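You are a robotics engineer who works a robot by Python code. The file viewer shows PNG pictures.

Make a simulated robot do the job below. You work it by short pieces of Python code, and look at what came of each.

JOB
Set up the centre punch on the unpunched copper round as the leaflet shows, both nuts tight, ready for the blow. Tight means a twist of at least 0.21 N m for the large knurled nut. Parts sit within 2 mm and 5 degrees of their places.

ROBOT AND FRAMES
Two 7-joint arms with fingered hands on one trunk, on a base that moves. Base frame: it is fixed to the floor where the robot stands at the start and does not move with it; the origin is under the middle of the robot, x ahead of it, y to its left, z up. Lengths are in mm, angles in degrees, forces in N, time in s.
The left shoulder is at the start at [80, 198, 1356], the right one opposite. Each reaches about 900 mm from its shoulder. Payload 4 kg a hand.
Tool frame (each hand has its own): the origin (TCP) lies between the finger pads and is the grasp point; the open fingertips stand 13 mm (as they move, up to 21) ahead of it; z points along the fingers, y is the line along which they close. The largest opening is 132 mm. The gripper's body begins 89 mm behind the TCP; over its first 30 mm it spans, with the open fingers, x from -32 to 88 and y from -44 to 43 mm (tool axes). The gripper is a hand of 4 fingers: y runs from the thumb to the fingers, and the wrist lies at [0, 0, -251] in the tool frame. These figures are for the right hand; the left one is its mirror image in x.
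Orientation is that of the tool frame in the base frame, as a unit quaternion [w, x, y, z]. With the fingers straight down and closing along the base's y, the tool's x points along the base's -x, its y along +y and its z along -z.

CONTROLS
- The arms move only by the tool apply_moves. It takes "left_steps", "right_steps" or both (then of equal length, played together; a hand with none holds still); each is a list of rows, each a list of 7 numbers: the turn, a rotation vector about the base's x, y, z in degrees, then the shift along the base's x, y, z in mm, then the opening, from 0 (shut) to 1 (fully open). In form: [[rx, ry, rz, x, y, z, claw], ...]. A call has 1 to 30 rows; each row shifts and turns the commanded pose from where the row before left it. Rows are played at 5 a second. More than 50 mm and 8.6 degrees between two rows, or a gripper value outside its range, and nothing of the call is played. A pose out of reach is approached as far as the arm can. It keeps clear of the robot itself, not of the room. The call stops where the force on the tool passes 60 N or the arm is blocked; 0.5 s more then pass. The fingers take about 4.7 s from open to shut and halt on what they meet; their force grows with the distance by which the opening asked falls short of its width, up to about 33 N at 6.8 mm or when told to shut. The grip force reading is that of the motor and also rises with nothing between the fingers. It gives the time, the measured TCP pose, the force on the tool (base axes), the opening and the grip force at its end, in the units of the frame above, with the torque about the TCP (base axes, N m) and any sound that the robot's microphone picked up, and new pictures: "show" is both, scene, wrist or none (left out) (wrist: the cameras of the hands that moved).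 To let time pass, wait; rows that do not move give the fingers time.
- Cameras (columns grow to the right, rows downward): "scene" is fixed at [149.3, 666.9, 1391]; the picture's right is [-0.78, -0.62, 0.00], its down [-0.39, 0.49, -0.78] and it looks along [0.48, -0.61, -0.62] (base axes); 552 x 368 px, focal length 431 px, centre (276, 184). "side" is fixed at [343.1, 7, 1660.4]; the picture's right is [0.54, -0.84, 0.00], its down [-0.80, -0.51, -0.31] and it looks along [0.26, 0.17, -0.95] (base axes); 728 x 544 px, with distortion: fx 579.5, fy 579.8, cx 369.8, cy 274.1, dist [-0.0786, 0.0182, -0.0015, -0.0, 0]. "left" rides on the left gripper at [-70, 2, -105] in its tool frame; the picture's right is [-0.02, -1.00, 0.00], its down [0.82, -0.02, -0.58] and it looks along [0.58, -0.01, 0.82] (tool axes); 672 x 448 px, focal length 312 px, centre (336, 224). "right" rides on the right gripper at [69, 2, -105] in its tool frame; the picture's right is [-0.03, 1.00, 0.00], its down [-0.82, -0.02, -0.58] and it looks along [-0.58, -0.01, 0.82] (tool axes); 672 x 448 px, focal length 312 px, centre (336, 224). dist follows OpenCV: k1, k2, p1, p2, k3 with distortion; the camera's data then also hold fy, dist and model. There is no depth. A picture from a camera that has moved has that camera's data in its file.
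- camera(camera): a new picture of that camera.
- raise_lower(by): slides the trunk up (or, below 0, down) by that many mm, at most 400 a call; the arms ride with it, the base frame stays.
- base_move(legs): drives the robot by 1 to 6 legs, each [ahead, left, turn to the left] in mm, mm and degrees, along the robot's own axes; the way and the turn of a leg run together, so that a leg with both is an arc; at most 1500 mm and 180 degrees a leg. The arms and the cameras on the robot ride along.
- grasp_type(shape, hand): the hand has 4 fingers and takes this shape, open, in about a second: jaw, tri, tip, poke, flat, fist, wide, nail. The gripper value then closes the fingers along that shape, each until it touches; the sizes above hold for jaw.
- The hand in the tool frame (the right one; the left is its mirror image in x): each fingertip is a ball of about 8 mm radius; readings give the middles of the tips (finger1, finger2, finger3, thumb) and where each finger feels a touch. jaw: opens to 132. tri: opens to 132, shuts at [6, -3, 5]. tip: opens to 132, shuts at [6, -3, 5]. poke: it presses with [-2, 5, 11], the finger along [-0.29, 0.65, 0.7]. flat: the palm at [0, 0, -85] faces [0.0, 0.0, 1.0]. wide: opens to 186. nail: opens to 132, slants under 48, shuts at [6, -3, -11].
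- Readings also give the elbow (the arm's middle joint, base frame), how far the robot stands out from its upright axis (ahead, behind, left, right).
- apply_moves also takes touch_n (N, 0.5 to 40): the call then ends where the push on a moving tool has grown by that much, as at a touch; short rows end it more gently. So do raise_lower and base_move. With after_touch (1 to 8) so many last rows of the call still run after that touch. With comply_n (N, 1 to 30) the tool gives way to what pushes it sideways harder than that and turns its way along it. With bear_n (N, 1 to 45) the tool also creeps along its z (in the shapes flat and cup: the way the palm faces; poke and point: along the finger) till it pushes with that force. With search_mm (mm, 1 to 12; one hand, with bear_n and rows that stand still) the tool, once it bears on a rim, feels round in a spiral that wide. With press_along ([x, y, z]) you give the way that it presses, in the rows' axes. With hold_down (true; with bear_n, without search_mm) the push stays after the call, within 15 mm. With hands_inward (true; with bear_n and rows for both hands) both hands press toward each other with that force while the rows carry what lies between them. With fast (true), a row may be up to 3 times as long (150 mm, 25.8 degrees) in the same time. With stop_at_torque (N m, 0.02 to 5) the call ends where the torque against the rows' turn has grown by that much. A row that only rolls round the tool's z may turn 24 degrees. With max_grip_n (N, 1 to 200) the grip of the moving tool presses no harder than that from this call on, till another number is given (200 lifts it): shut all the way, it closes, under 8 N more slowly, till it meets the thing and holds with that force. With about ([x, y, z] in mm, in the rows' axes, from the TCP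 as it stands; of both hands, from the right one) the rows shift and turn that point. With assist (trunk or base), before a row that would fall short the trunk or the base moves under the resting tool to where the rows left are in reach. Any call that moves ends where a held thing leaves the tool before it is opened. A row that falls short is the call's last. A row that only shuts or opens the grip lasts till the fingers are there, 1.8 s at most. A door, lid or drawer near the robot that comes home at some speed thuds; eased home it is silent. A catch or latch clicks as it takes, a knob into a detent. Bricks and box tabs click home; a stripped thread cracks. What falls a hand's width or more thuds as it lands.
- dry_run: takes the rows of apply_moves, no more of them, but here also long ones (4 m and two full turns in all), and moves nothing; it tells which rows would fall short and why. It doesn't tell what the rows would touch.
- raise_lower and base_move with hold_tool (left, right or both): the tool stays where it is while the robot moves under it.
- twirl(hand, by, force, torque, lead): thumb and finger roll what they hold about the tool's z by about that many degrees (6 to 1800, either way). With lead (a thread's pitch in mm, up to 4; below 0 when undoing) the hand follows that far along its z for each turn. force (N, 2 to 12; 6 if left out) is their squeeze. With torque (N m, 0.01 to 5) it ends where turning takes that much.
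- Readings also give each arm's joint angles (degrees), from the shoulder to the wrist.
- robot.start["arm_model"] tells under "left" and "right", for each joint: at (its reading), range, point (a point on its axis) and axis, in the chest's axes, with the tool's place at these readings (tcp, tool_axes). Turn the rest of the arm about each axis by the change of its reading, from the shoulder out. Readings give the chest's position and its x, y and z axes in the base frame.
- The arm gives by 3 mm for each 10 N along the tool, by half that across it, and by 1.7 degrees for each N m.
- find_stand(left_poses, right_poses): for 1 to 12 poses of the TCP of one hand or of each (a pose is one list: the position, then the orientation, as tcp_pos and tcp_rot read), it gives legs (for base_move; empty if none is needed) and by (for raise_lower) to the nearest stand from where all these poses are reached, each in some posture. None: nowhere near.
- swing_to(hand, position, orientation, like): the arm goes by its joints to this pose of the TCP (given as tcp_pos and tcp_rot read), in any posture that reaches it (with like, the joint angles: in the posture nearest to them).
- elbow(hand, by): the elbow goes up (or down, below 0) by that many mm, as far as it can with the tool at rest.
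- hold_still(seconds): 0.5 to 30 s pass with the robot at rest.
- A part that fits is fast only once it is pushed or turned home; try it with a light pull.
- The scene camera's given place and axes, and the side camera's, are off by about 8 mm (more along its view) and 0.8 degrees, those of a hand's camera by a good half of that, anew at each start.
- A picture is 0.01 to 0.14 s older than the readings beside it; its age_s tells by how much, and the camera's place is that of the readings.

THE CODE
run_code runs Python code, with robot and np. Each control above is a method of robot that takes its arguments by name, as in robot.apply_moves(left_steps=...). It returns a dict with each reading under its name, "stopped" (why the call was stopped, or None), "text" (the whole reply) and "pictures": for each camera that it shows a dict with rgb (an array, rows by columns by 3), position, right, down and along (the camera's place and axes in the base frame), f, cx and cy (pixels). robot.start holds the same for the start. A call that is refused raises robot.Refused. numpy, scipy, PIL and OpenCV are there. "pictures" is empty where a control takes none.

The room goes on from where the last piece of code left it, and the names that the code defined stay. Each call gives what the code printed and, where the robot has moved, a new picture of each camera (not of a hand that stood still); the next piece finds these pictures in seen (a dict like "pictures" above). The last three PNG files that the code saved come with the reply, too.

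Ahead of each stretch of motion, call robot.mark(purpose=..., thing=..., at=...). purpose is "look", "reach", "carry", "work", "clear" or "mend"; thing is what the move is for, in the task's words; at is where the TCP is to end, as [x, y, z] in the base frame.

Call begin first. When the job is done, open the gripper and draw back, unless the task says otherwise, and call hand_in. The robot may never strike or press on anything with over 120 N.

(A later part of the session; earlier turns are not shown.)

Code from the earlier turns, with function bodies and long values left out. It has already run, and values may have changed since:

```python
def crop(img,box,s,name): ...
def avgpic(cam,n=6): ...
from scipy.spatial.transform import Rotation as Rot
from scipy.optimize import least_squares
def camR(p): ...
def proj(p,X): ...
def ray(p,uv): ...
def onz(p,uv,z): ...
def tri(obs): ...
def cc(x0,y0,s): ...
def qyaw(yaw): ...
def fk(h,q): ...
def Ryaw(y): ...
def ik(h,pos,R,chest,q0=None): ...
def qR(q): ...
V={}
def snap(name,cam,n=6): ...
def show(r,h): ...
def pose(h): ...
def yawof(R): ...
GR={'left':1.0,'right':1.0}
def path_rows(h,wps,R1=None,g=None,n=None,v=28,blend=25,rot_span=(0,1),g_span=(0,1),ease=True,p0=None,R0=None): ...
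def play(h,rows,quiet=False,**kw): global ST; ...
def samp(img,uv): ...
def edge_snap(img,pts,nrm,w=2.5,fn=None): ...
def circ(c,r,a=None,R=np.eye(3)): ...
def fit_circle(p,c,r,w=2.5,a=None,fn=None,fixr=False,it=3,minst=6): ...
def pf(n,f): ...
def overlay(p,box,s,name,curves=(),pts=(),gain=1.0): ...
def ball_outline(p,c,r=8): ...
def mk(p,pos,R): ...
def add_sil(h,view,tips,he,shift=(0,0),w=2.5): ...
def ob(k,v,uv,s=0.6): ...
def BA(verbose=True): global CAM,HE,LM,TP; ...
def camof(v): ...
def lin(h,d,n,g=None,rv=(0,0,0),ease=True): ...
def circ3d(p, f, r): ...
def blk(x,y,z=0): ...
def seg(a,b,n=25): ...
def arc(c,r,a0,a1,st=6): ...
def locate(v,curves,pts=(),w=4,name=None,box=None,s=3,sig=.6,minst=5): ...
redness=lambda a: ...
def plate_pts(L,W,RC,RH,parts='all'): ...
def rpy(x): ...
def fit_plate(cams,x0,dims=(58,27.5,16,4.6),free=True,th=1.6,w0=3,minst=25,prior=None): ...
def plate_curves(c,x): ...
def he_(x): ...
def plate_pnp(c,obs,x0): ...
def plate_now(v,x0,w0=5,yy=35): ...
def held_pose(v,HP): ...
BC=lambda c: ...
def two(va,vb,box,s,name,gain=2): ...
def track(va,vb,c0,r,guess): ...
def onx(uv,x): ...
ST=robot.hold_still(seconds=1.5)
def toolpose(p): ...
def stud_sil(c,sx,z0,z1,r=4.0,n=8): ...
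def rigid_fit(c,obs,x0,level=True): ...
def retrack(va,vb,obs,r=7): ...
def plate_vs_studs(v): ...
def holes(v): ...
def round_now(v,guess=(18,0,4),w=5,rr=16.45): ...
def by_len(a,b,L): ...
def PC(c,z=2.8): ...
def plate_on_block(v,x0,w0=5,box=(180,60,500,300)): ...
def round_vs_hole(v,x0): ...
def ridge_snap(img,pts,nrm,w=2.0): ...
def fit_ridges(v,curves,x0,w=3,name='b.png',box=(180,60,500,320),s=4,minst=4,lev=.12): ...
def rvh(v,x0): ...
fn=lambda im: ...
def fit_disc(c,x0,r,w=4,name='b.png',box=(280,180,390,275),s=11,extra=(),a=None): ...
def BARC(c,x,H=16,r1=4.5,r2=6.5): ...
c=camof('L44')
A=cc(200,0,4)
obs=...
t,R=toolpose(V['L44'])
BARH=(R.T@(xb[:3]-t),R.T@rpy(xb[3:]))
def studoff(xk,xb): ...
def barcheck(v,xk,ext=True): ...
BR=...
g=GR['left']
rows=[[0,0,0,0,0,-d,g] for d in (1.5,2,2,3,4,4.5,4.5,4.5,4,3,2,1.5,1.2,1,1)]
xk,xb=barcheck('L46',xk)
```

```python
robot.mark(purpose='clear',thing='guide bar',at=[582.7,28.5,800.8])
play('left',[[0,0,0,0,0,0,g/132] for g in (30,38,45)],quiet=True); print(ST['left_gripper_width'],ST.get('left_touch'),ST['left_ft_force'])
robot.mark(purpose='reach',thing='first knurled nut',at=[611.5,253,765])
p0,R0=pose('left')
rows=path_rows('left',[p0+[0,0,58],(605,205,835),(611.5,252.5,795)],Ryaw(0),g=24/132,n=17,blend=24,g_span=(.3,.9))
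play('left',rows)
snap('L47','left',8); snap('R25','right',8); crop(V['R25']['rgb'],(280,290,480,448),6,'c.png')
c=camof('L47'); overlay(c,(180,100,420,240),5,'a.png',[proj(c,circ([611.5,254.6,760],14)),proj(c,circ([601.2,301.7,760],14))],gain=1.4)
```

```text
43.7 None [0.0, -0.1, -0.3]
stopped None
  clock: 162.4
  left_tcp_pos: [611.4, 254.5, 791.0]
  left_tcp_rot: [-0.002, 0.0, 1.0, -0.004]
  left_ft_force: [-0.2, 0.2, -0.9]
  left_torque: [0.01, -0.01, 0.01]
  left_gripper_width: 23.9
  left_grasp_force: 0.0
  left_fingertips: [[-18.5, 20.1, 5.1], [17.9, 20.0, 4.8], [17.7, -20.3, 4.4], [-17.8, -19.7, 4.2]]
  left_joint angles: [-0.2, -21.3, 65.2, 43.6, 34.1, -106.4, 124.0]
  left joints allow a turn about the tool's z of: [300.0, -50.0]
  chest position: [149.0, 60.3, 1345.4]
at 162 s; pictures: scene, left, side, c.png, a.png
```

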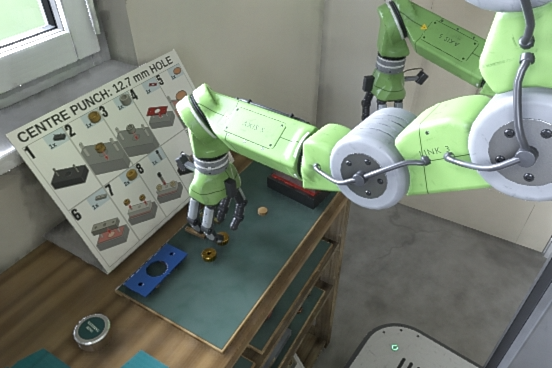

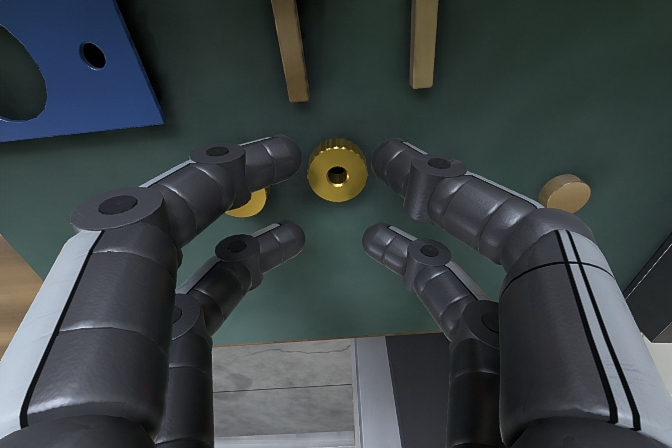

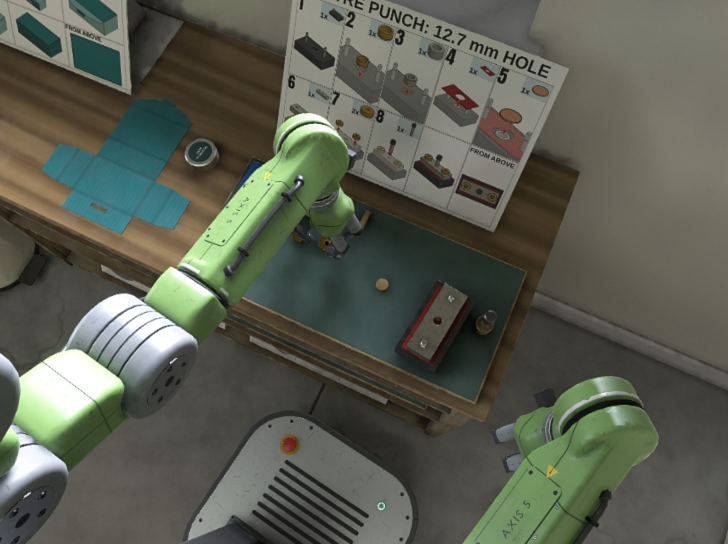

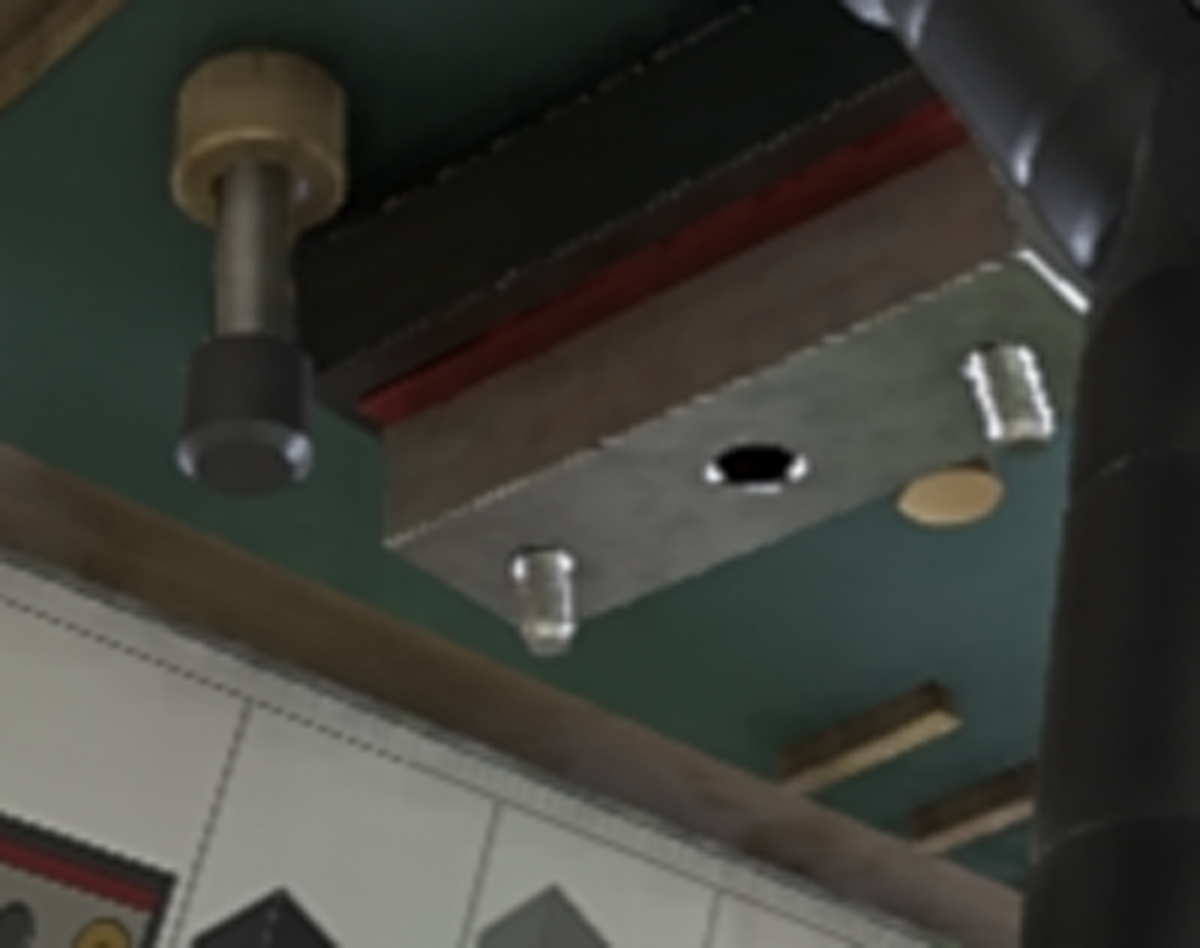

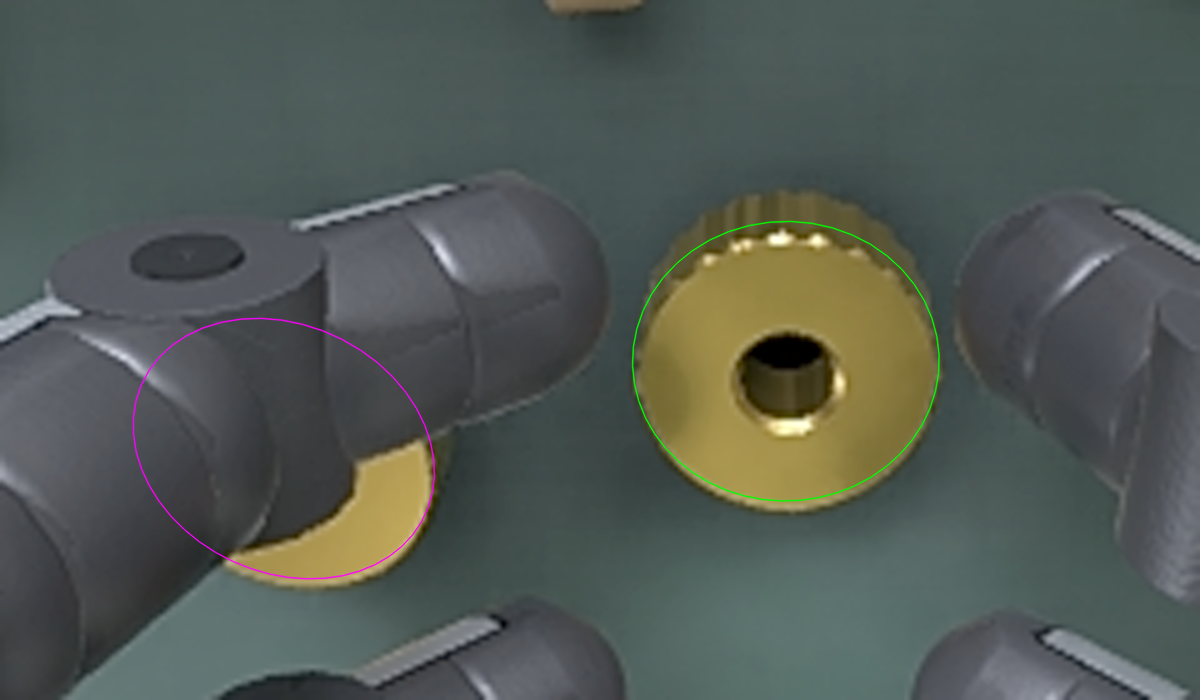

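```python
fnb=lambda im:-(im[...,0].astype(float)-im[...,2])
a_all=np.arange(0,360,6.)
ft=fit_circle(c,[610,254.6,759],13.9,w=3,a=np.arange(95,266,5.),fn=fnb); pf('top far half',ft)
fb=fit_circle(c,[610,254.6,749.5],ft['r'],w=3,a=np.arange(-60,61,5.),fn=fnb,fixr=True); pf('bottom',fb)
for H in (9,10,11,12):
    ft=fit_circle(c,[610,254.6,749+H-.5],13.9,w=3,a=np.arange(95,266,5.),fn=fnb); pf('H%d'%H,ft)
def NUTC(c,n,H=10,r=14,rh=4,R=np.eye(3)):
    n=np.array(n,float); return [proj(c,circ(n+R@[0,0,-.5],r,R=R)),proj(c,circ(n+R@[0,0,-H+.5],r,R=R)),proj(c,circ(n+R@[0,0,-.9],rh,R=R)),proj(c,circ(n+R@[0,0,-H+.9],rh,R=R)),proj(c,circ(n,rh+1,R=R))]
overlay(c,(295,128,380,212),12,'a.png',NUTC(c,[609.7,254.6,759.3]),gain=1.3)
```

```text
top far half [609.67 254.37 759.  ] r 13.77 rms 0.06 n 35 [337.53 176.47]
bottom [610.56 254.36 749.5 ] r 13.77 rms 0.10 n 25 [337.47 166.01]
H9 [608.92 254.34 757.5 ] r 13.92 rms 0.06 n 35 [337.53 176.47]
H10 [609.42 254.36 758.5 ] r 13.82 rms 0.06 n 35 [337.53 176.47]
H11 [609.92 254.38 759.5 ] r 13.71 rms 0.06 n 35 [337.53 176.47]
H12 [610.42 254.41 760.5 ] r 13.61 rms 0.06 n 35 [337.53 176.47]
at 162 s; pictures: a.png
```

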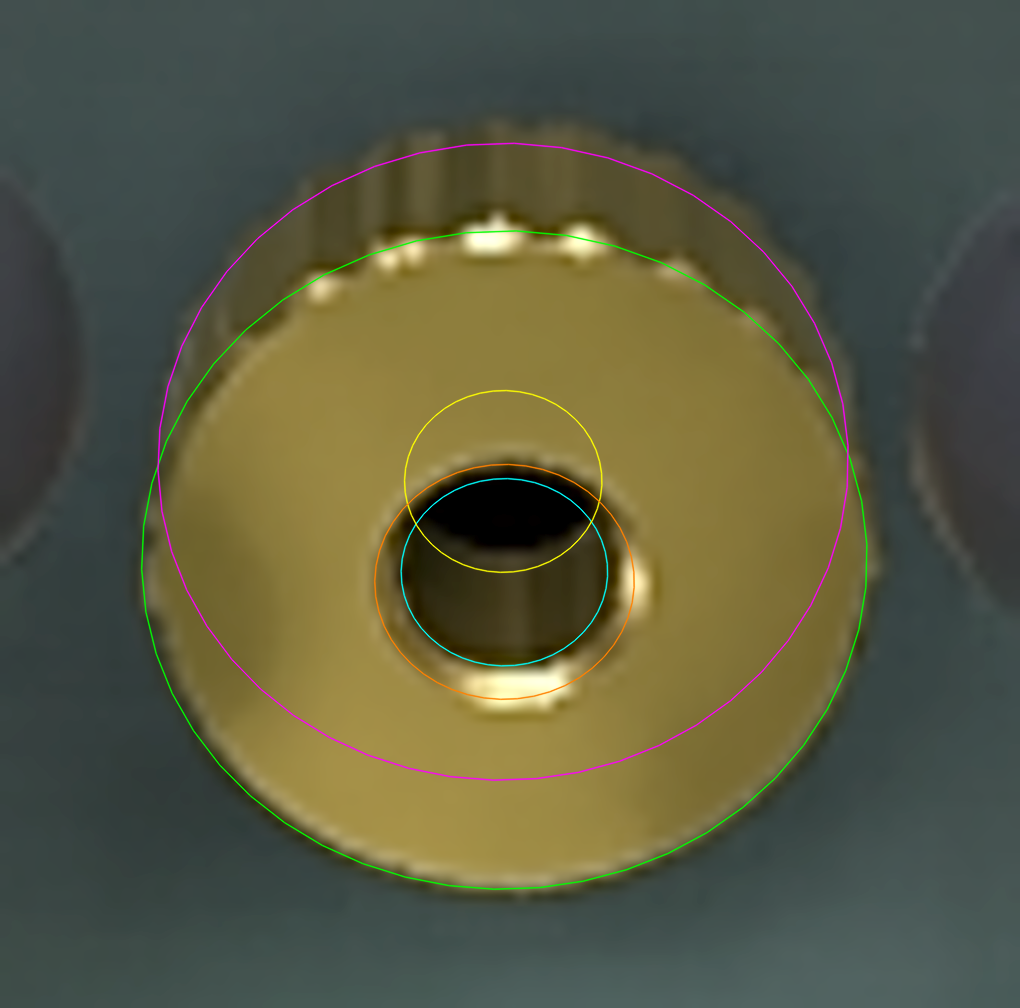

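```python
t,R=toolpose(V['L47']); print(R.T@(np.array([609.9,254.4,759.5])-t), np.degrees(R[:2,2]))
rv=np.degrees(Rot.from_matrix(Ryaw(0)@R.T).as_rotvec()); print(rv)
rows=lin('left',(-1.2,-1.2,-22),5,g=20/132)+[[0,0,0,0,0,-d,20/132] for d in (2,1.5,1.2,1,1)]
play('left',rows,touch_n=1.5)
snap('L48','left',8); c=camof('L48'); t,R=toolpose(V['L48'])
ft=fit_circle(c,[610,254.4,759.5],13.8,w=5,a=np.r_[np.arange(80,125,4.),np.arange(165,196,4),np.arange(236,281,4)],fn=fnb); pf('top',ft); print('in tool',R.T@(circ3d(c,ft,13.8)-t))
overlay(c,(260,140,410,280),7,'a.png',NUTC(c,circ3d(c,ft,13.8)+[0,0,.5],12),ft['e'],gain=1.3)
```

```text
[ 1.27 -1.18 31.54] [-0.26 -0.45]
[ 0.45 -0.26 -0.1 ]
stopped stopped in row 10 (left hand): the force on the tool changed by as much as was asked; the commanded pose now lies on the row's line, as far along as the tool got
  clock: 165.2
  left_tcp_pos: [610.5, 253.2, 764.0]
  left_tcp_rot: [-0.003, -0.001, 1.0, -0.003]
  left_ft_force: [-0.8, 1.0, 0.8]
  left_torque: [0.03, 0.02, 0.0]
  left_gripper_width: 20.5
  left_grasp_force: 0.0
  left_fingertips: [[-17.3, 17.9, 5.0], [18.1, 17.9, 4.7], [18.2, -18.1, 4.9], [-17.6, -17.9, 4.6]]
  left_touch: [[-22.1, 16.9, 13.6], [16.0, 16.3, 15.7], -, -]
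  left_joint angles: [-0.4, -18.8, 60.6, 41.9, 31.6, -101.1, 121.8]
  left joints allow a turn about the tool's z of: [300.0, -50.0]
  chest position: [148.7, 60.2, 1345.5]
  stopped in row 10 (left hand): the force on the tool changed by as much as was asked; the commanded pose now lies on the row's line, as far along as the tool got
top [609.36 254.16 759.5 ] r 13.82 rms 0.04 n 32 [335.32 206.37]
in tool [ 0.67 -0.34  4.28]
at 165 s; pictures: scene, left, side, a.png
```

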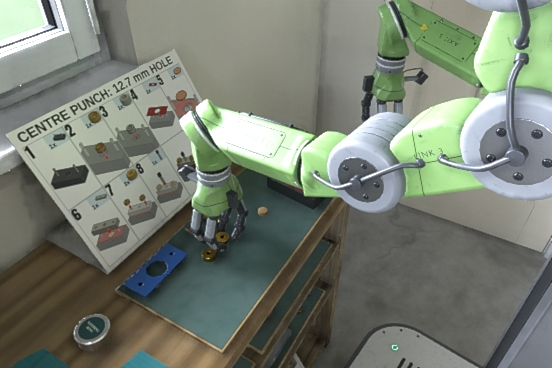

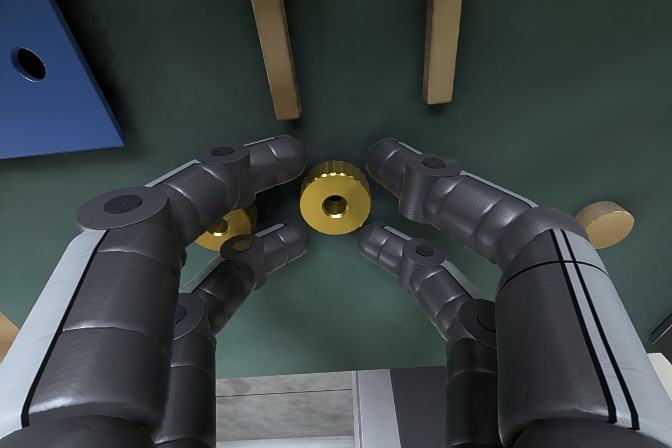

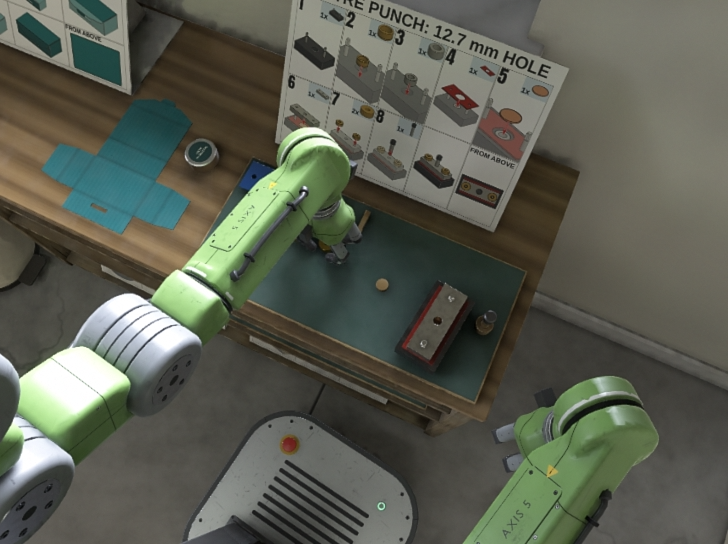

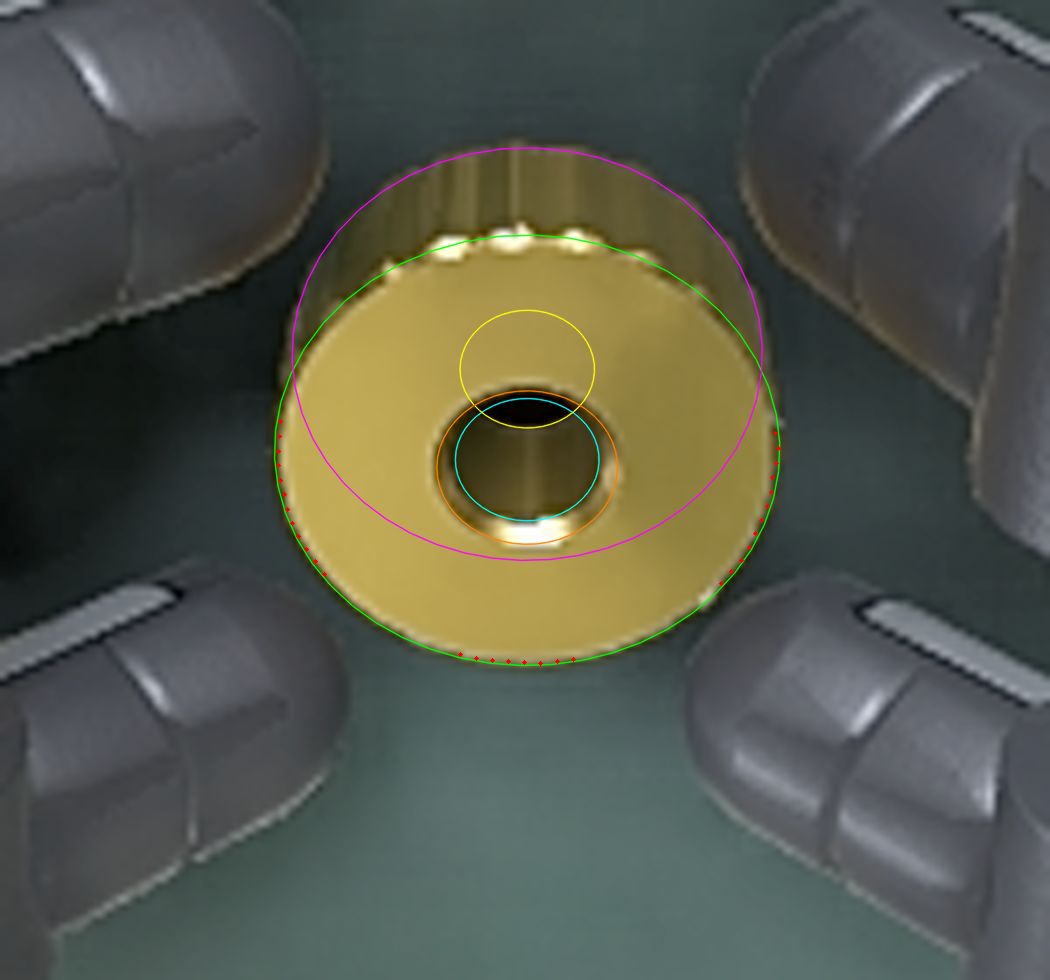

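```python
play('left',[[0,0,0,0,0,0,g/132] for g in (16,12,8,4,0,0,0)],max_grip_n=12)
def nutfit(v,guess=(0,0,4.2),w=5,name='a.png',a=None):
    pt=mk(V[v],*HE['left'])
    f=fit_circle(pt,guess,13.8,w=w,a=np.r_[np.arange(-100,-62,3.),np.arange(-6,7,2),np.arange(62,101,3)] if a is None else a,fn=fnb); n=circ3d(pt,f,13.8)-[0,0,.5]; print(v,'nut top in tool',n,'rms %.2f n %d'%(f['rms'],f['n']))
    if name: overlay(pt,(260,140,410,280),7,name,NUTC(pt,n,12,R=np.diag([1,-1,-1.])),f['e'],gain=1.3)
    return n
snap('L49','left',8); n49=nutfit('L49')
```

```text
stopped None
  clock: 167.1
  left_tcp_pos: [611.0, 253.3, 762.9]
  left_tcp_rot: [-0.003, -0.001, 1.0, -0.003]
  left_ft_force: [-0.5, 0.8, -0.8]
  left_mean force: [-0.05, 0.11, 0.37]
  left_torque: [0.0, -0.01, -0.02]
  left_gripper_width: 9.2
  left_grasp_force: 11.9
  left_fingertips: [[-18.2, 5.4, 2.7], [17.3, 5.4, 2.1], [18.0, -6.5, 3.6], [-19.2, -8.4, 2.8]]
  left_touch: [[-14.0, 3.4, 2.8], -, [14.7, -3.0, 1.4], [-13.6, -4.9, 3.2]]
  left_joint angles: [-0.4, -18.9, 60.6, 41.9, 31.6, -101.0, 121.7]
  left joints allow a turn about the tool's z of: [300.0, -50.0]
  chest position: [149.1, 60.3, 1345.4]
L49 nut top in tool [-0.01 -0.94  2.12] rms 0.15 n 31
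at 167 s; pictures: scene, left, side, a.png
```

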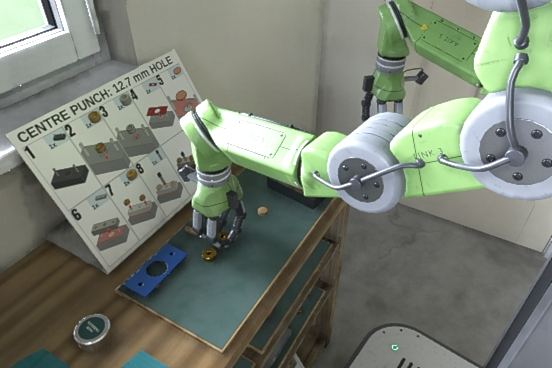

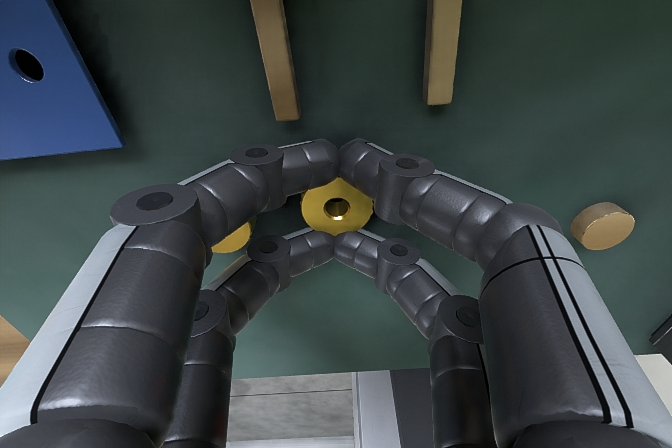

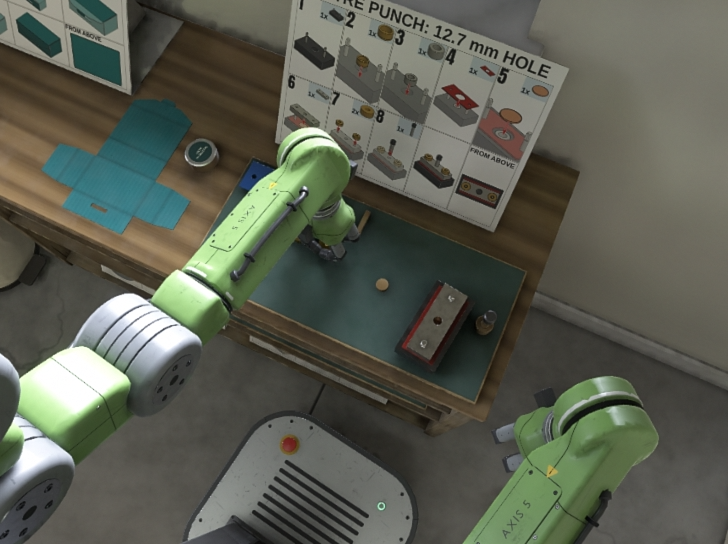

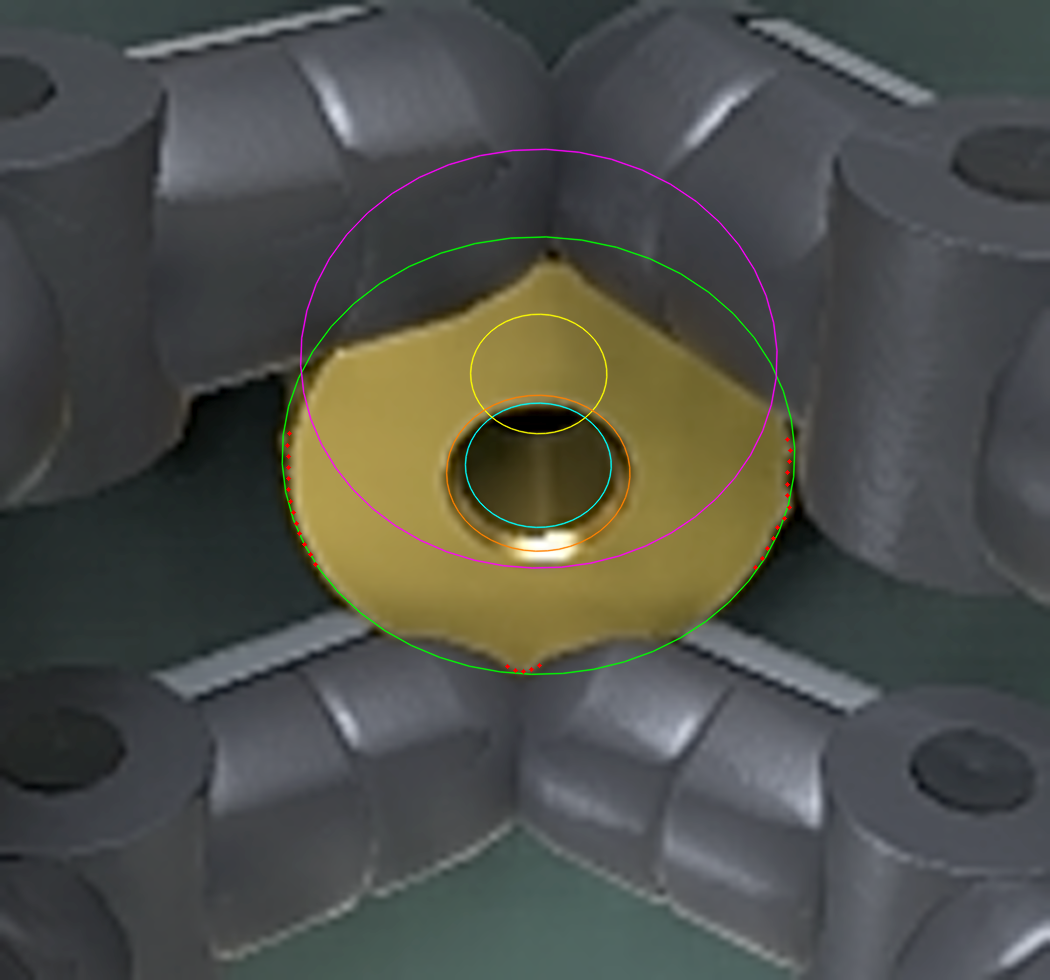

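```python
robot.mark(purpose='carry',thing='first knurled nut',at=[624.4,29.5,831])
play('left',[[0,0,0,0,0,d,0] for d in (3,6,8,6)])
snap('L50','left',8); n50=nutfit('L50',n49)
```

```text
stopped None
  clock: 168.3
  left_tcp_pos: [612.1, 252.6, 787.9]
  left_tcp_rot: [-0.003, -0.001, 1.0, -0.003]
  left_ft_force: [0.2, 0.0, -0.8]
  left_torque: [-0.02, -0.01, -0.02]
  left_gripper_width: 9.1
  left_grasp_force: 12.3
  left_fingertips: [[-18.2, 5.4, 2.7], [17.3, 5.4, 2.1], [18.0, -6.5, 3.6], [-19.2, -8.4, 2.8]]
  left_touch: [[-13.7, 2.9, 2.9], -, [15.0, -1.9, 1.9], [-13.9, -3.8, 3.8]]
  left_joint angles: [-0.4, -21.2, 64.8, 43.1, 33.6, -105.3, 123.7]
  left joints allow a turn about the tool's z of: [300.0, -50.0]
  chest position: [149.2, 60.4, 1345.4]
L50 nut top in tool [-0.01 -0.91  2.27] rms 0.18 n 32
at 168 s; pictures: scene, left, side, a.png
```

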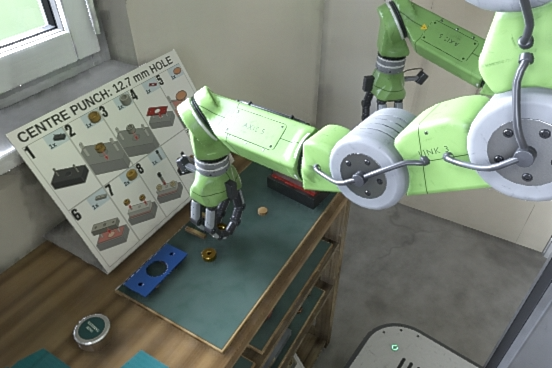

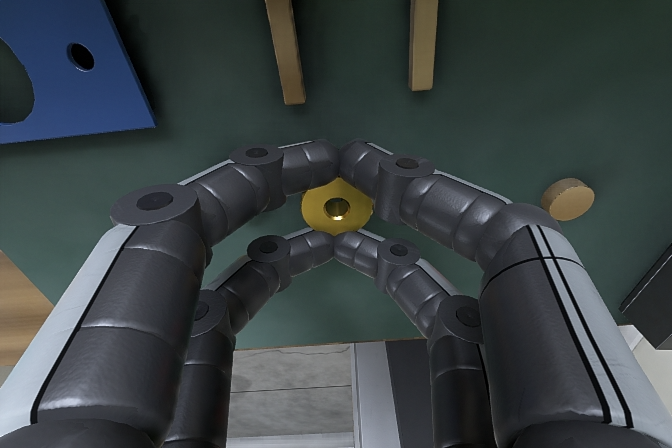

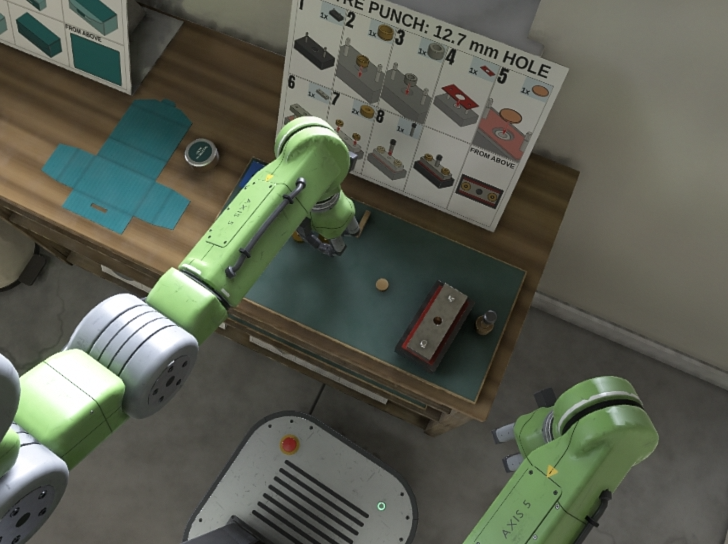

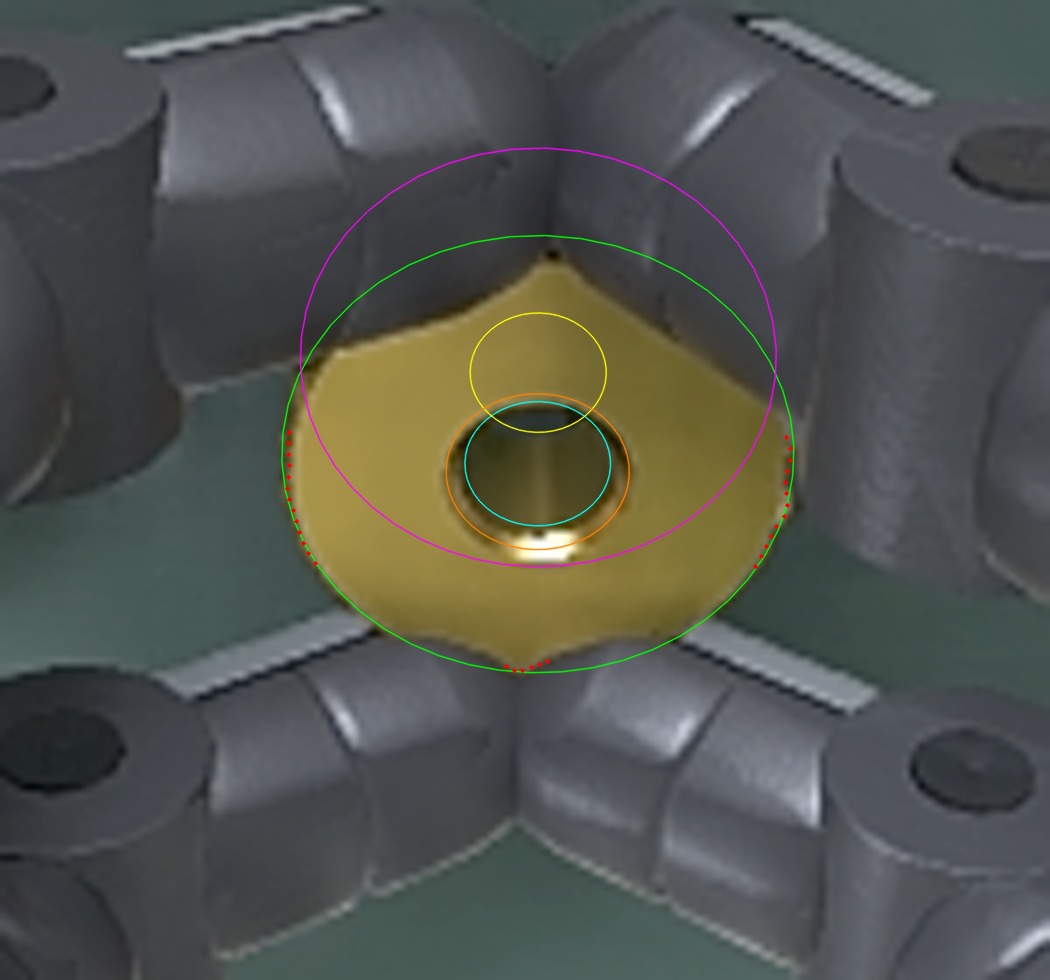

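```python
p0,R0=pose('left')
rows=path_rows('left',[(616,200,848),(623,70,852),(624.4,31.0,840)],Ryaw(8),n=15,blend=40)
print(robot.dry_run(left_steps=rows+[[0,0,0,0,0,-10,0],[0,0,-165,0,0,0,0],[0,0,-165,0,0,0,0]])['text'])
play('left',rows)
snap('L51','left',8); n51=nutfit('L51',n49,name=None); snap('R26','right',8); crop(V['R26']['rgb'],(280,290,480,448),6,'c.png')
c=camof('L51'); XB=np.array([582.4,30.9,804,0,0,.35]); overlay(c,(210,60,470,380),4,'a.png',BARC(c,XB,20)[:1]+BARC(c,XB,20)[3:4]+BC(c),gain=1.5)
```

```text
every row is in reach
left fingertips at the last pose, as now bent (base frame): [[634.0, 46.0, 827.0], [606.0, 24.0, 827.0], [613.0, 15.0, 826.0], [643.0, 36.0, 826.0]]
stopped None
  clock: 171.6
  left_tcp_pos: [622.0, 30.9, 837.9]
  left_tcp_rot: [-0.003, -0.068, 0.998, 0.0]
  left_ft_force: [-0.6, 0.6, 0.4]
  left_torque: [-0.01, 0.03, -0.02]
  left_gripper_width: 9.1
  left_grasp_force: 12.4
  left_fingertips: [[-18.2, 5.4, 2.7], [17.3, 5.4, 2.1], [18.0, -6.5, 3.6], [-19.2, -8.4, 2.8]]
  left_touch: [[-14.1, 1.8, 3.7], -, [15.4, -1.9, 2.6], [-14.4, -4.1, 3.4]]
  left_joint angles: [-29.9, -5.3, 67.4, 27.5, 35.1, -109.0, 162.7]
  left joints allow a turn about the tool's z of: [340.0, -10.0]
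  chest position: [149.6, 59.5, 1342.7]
L51 nut top in tool [-1.62 -0.96  0.19] rms 0.15 n 31
at 172 s; pictures: scene, left, side, c.png, a.png
```

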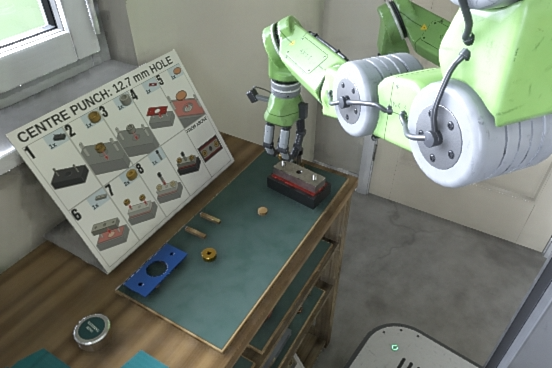

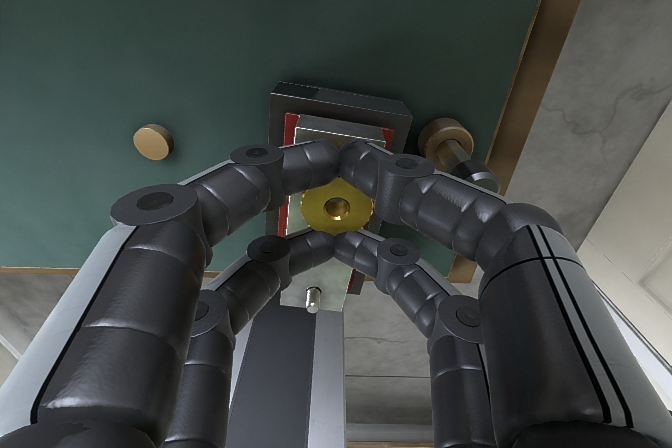

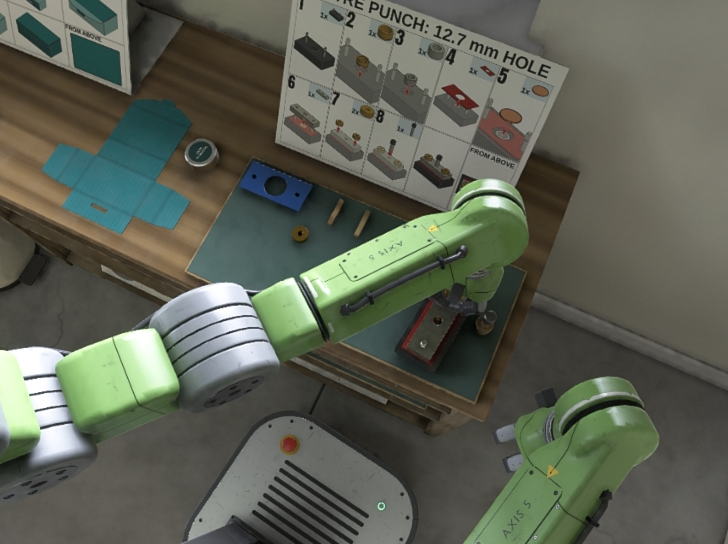

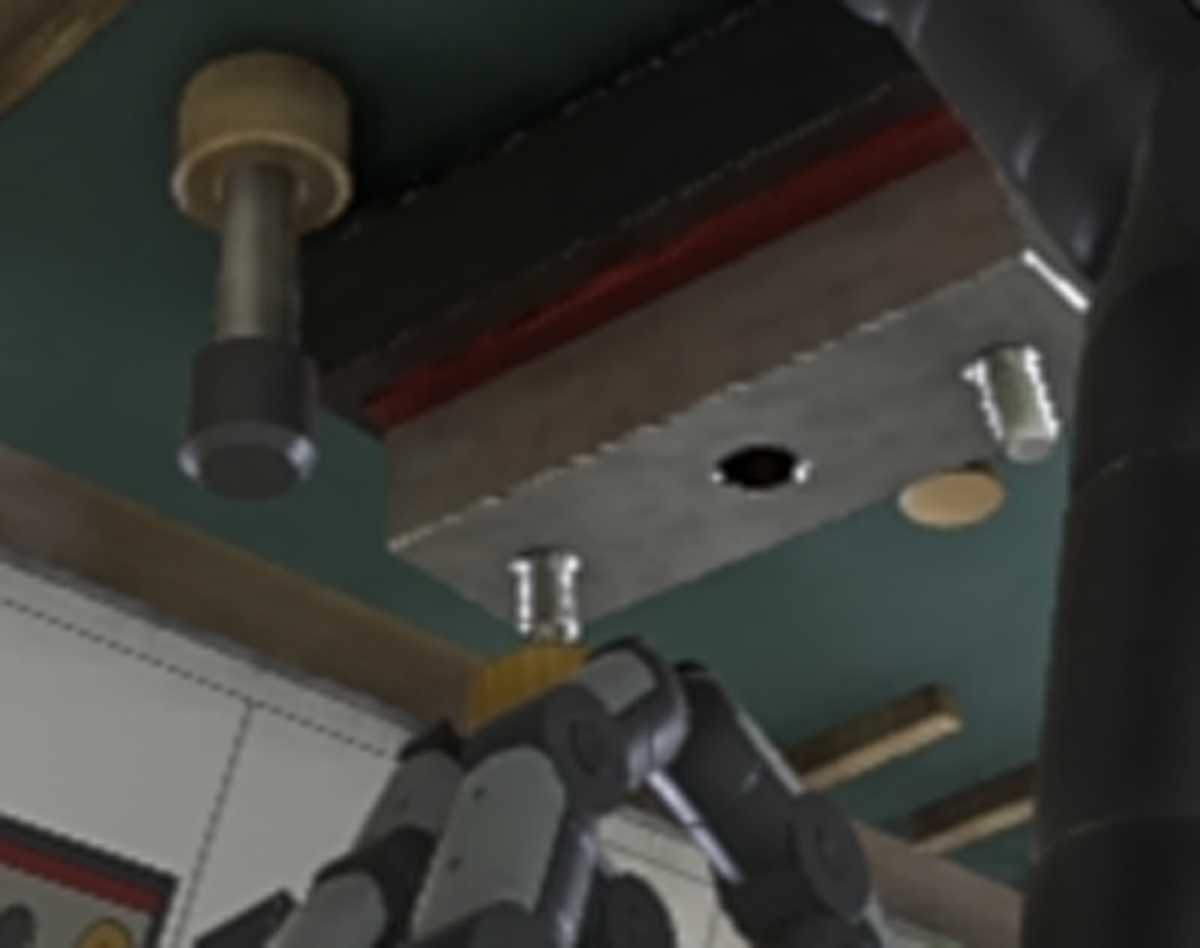

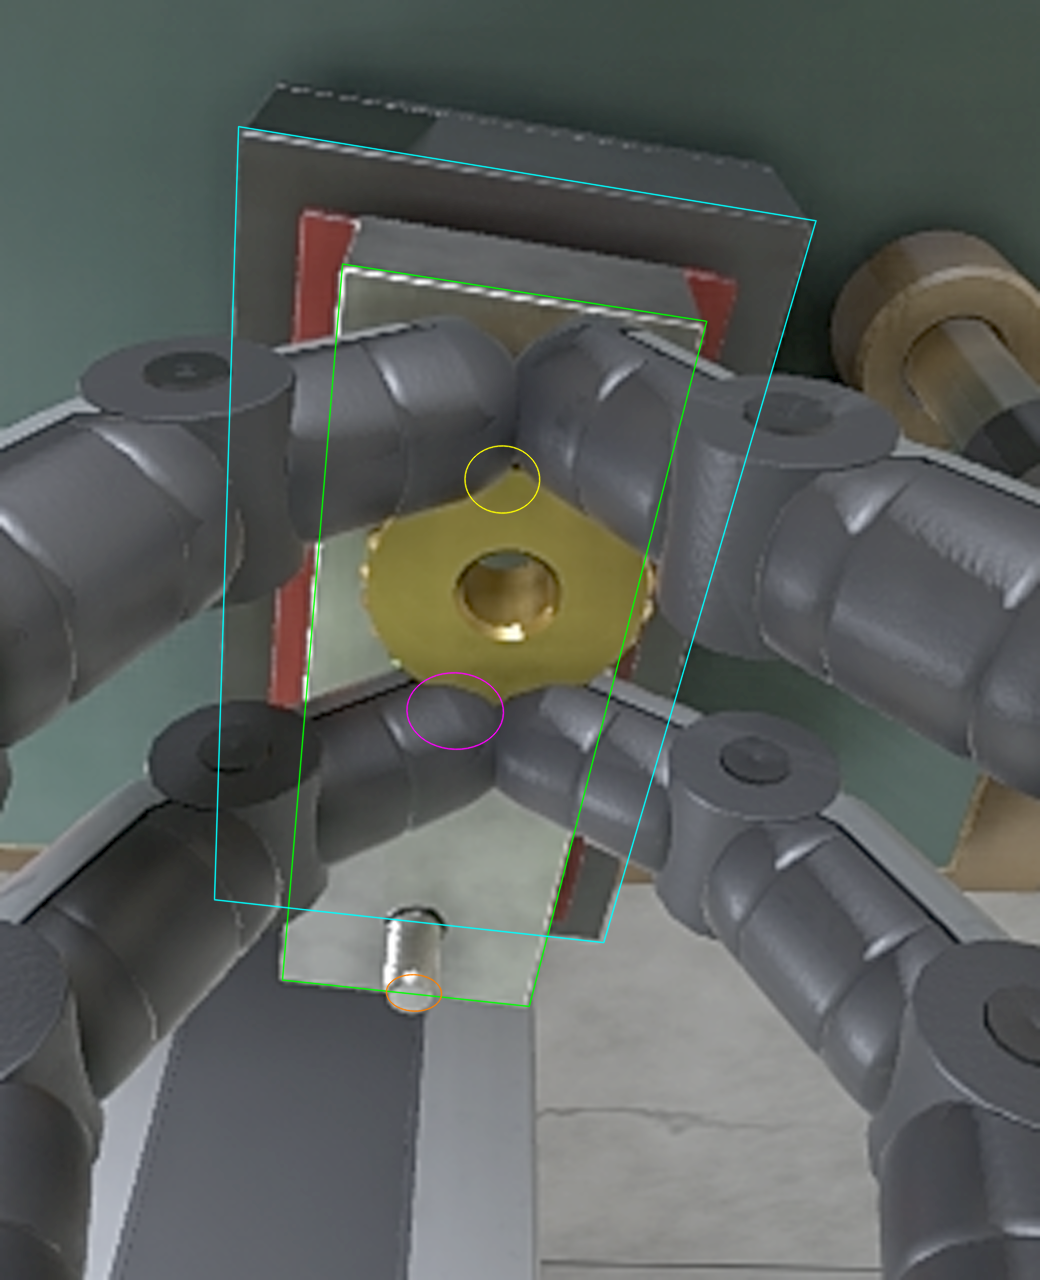

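```python
by=-.55; bz=22.4
KR=[seg((64.7,-33,0),(64.7,33,0),30),seg((63,-34.7,0),(48,-34.7,0),10),seg((63,34.7,0),(42,34.7,0),12),seg((-36,-34.7,0),(-62,-34.7,0),10),
    seg((57.8,-18+by,bz),(57.8,-14+by,bz),4),seg((57.8,-3+by,bz),(57.8,18+by,bz),14),seg((22,19.7+by,bz),(3,19.7+by,bz),12),seg((-24,-19.7+by,bz),(-55,-19.7+by,bz),14),seg((56,19.7+by,bz),(50,19.7+by,bz),5)]
xk=fit_ridges('L51',KR,[582,31.5,781.5,0,0,.3],box=(250,70,430,330),s=4,minst=3,lev=.2)
NT=np.array([.2,-.95,2.6])
def nutoff(v,xk,a):
    t,R=toolpose(V[v]); s=rpy(xk[3:])@[a,0,35]+xk[:3]; print('stud top',s,'stud - nut bottom',s-(t+R@(NT+[0,0,12])),'stud in tool',R.T@(s-t),'tool z',np.degrees(R[:2,2]))
nutoff('L51',xk,42)
overlay(c,(290,275,340,325),16,'a.png',[proj(c,circ(rpy(xk[3:])@[-42,0,z]+xk[:3],r)) for z,r in((33.9,4),(35,2.9),(22.8,4))],gain=1.2)
```

```text
L51 fit [581.73  31.56 781.1   -0.65   0.07   0.23] n 92 med px 0.16
stud top [623.77  32.13 816.05] stud - nut bottom [ 1.61  1.83 -7.68] stud in tool [-1.68  0.65 22.27] tool z [-0.23 -0.11]
at 172 s; pictures: b.png, a.png
```

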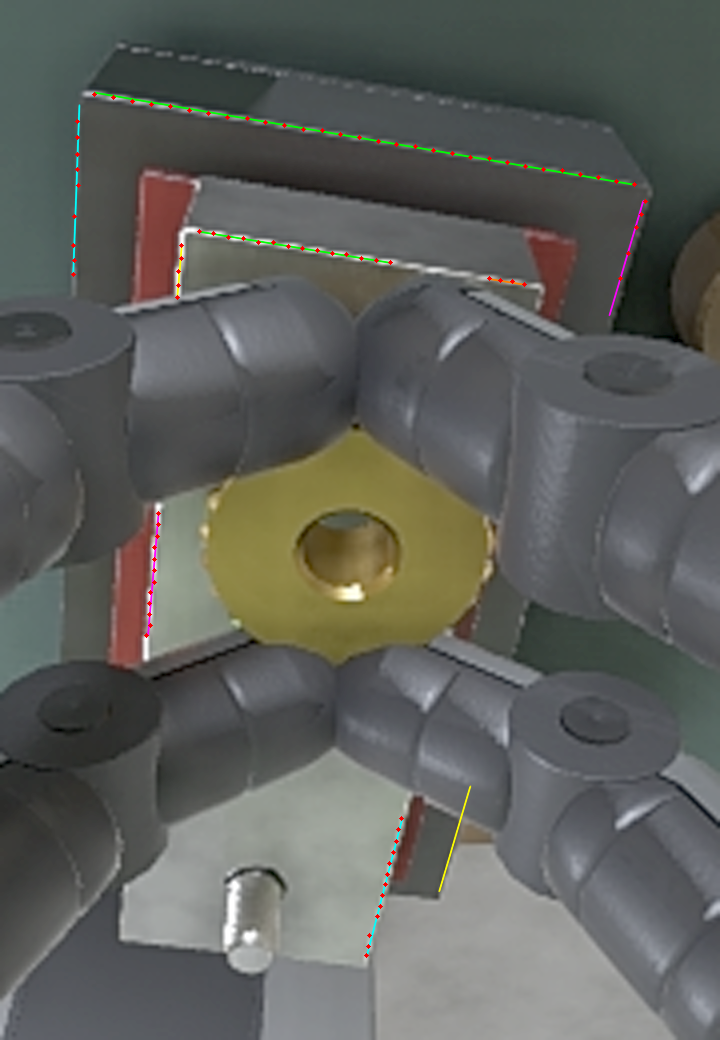

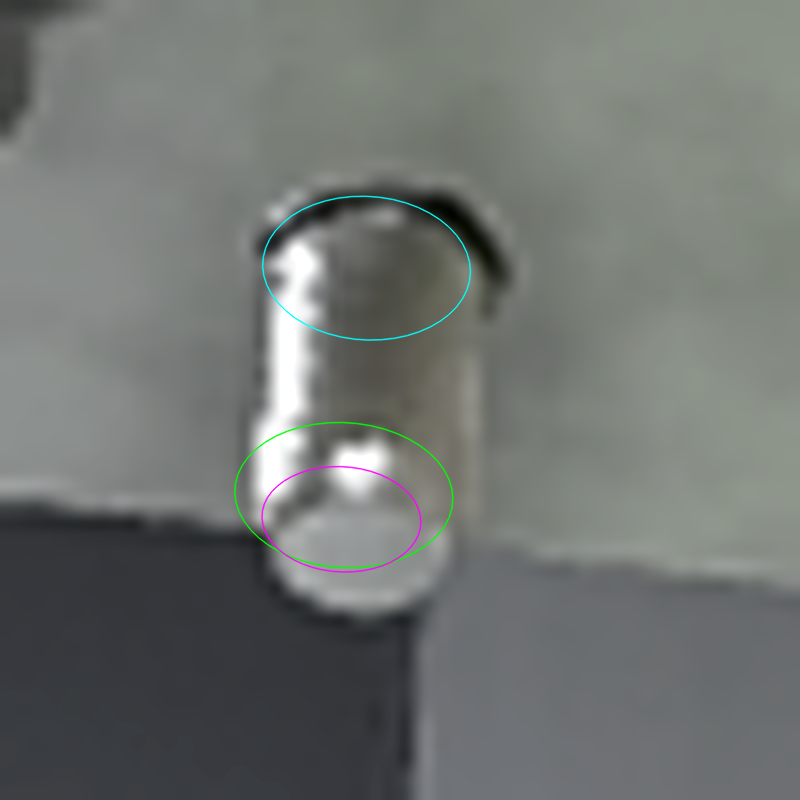

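```python
rows=[[0,-.1,0,.8,.6,-1.5,0],[0,-.1,0,.5,.4,-1.5,0]]+[[0,0,0,0,0,-1.1,0]]*9
play('left',rows,touch_n=2)
def nutoff(v,xk,a):
    t,R=toolpose(V[v]); s=rpy(xk[3:])@[a,0,36.5]+xk[:3]; print('stud top',s,'stud - nut bottom',s-(t+R@(NT+[0,0,12])),'stud in tool',R.T@(s-t),'tool z',np.degrees(R[:2,2]))
snap('L52','left',8); xk=fit_ridges('L52',KR,xk,box=(250,70,430,330),s=4,minst=3,lev=.03); nutoff('L52',xk,42)
pt=mk(V['L52'],*HE['left']); overlay(pt,(260,140,410,280),7,'a.png',NUTC(pt,NT,12,R=np.diag([1,-1,-1.])),gain=1.3)
snap('R27','right',8); crop(V['R27']['rgb'],(320,350,440,448),9,'c.png')
```

```text
stopped stopped in row 9 (left hand): the force on the tool changed by as much as was asked; the commanded pose now lies on the row's line, as far along as the tool got
  clock: 173.9
  left_tcp_pos: [624.0, 30.9, 830.9]
  left_tcp_rot: [0.0, -0.067, 0.998, 0.0]
  left_ft_force: [-0.9, -0.6, 0.7]
  left_torque: [-0.04, -0.01, 0.01]
  left_gripper_width: 6.5
  left_grasp_force: 12.0
  left_fingertips: [[-17.4, 4.7, 1.2], [17.3, 5.4, 2.1], [18.0, -6.5, 3.6], [-19.3, -7.0, 3.4]]
  left_touch: [[-16.1, 0.7, 4.0], -, [15.1, -2.6, 3.0], -]
  left_joint angles: [-29.7, -4.4, 65.8, 27.2, 34.2, -107.5, 161.7]
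  left joints allow a turn about the tool's z of: [340.0, -10.0]
  chest position: [149.3, 59.6, 1342.7]
  stopped in row 9 (left hand): the force on the tool changed by as much as was asked; the commanded pose now lies on the row's line, as far along as the tool got
L52 fit [581.3   31.61 779.58  -1.21  -0.     0.61] n 71 med px 0.13
stud top [623.29  32.83 816.08] stud - nut bottom [-0.88  0.81  0.04] stud in tool [ 0.97 -0.03 14.56] tool z [0.02 0.1 ]
at 174 s; pictures: scene, left, side, b.png, a.png, c.png
```

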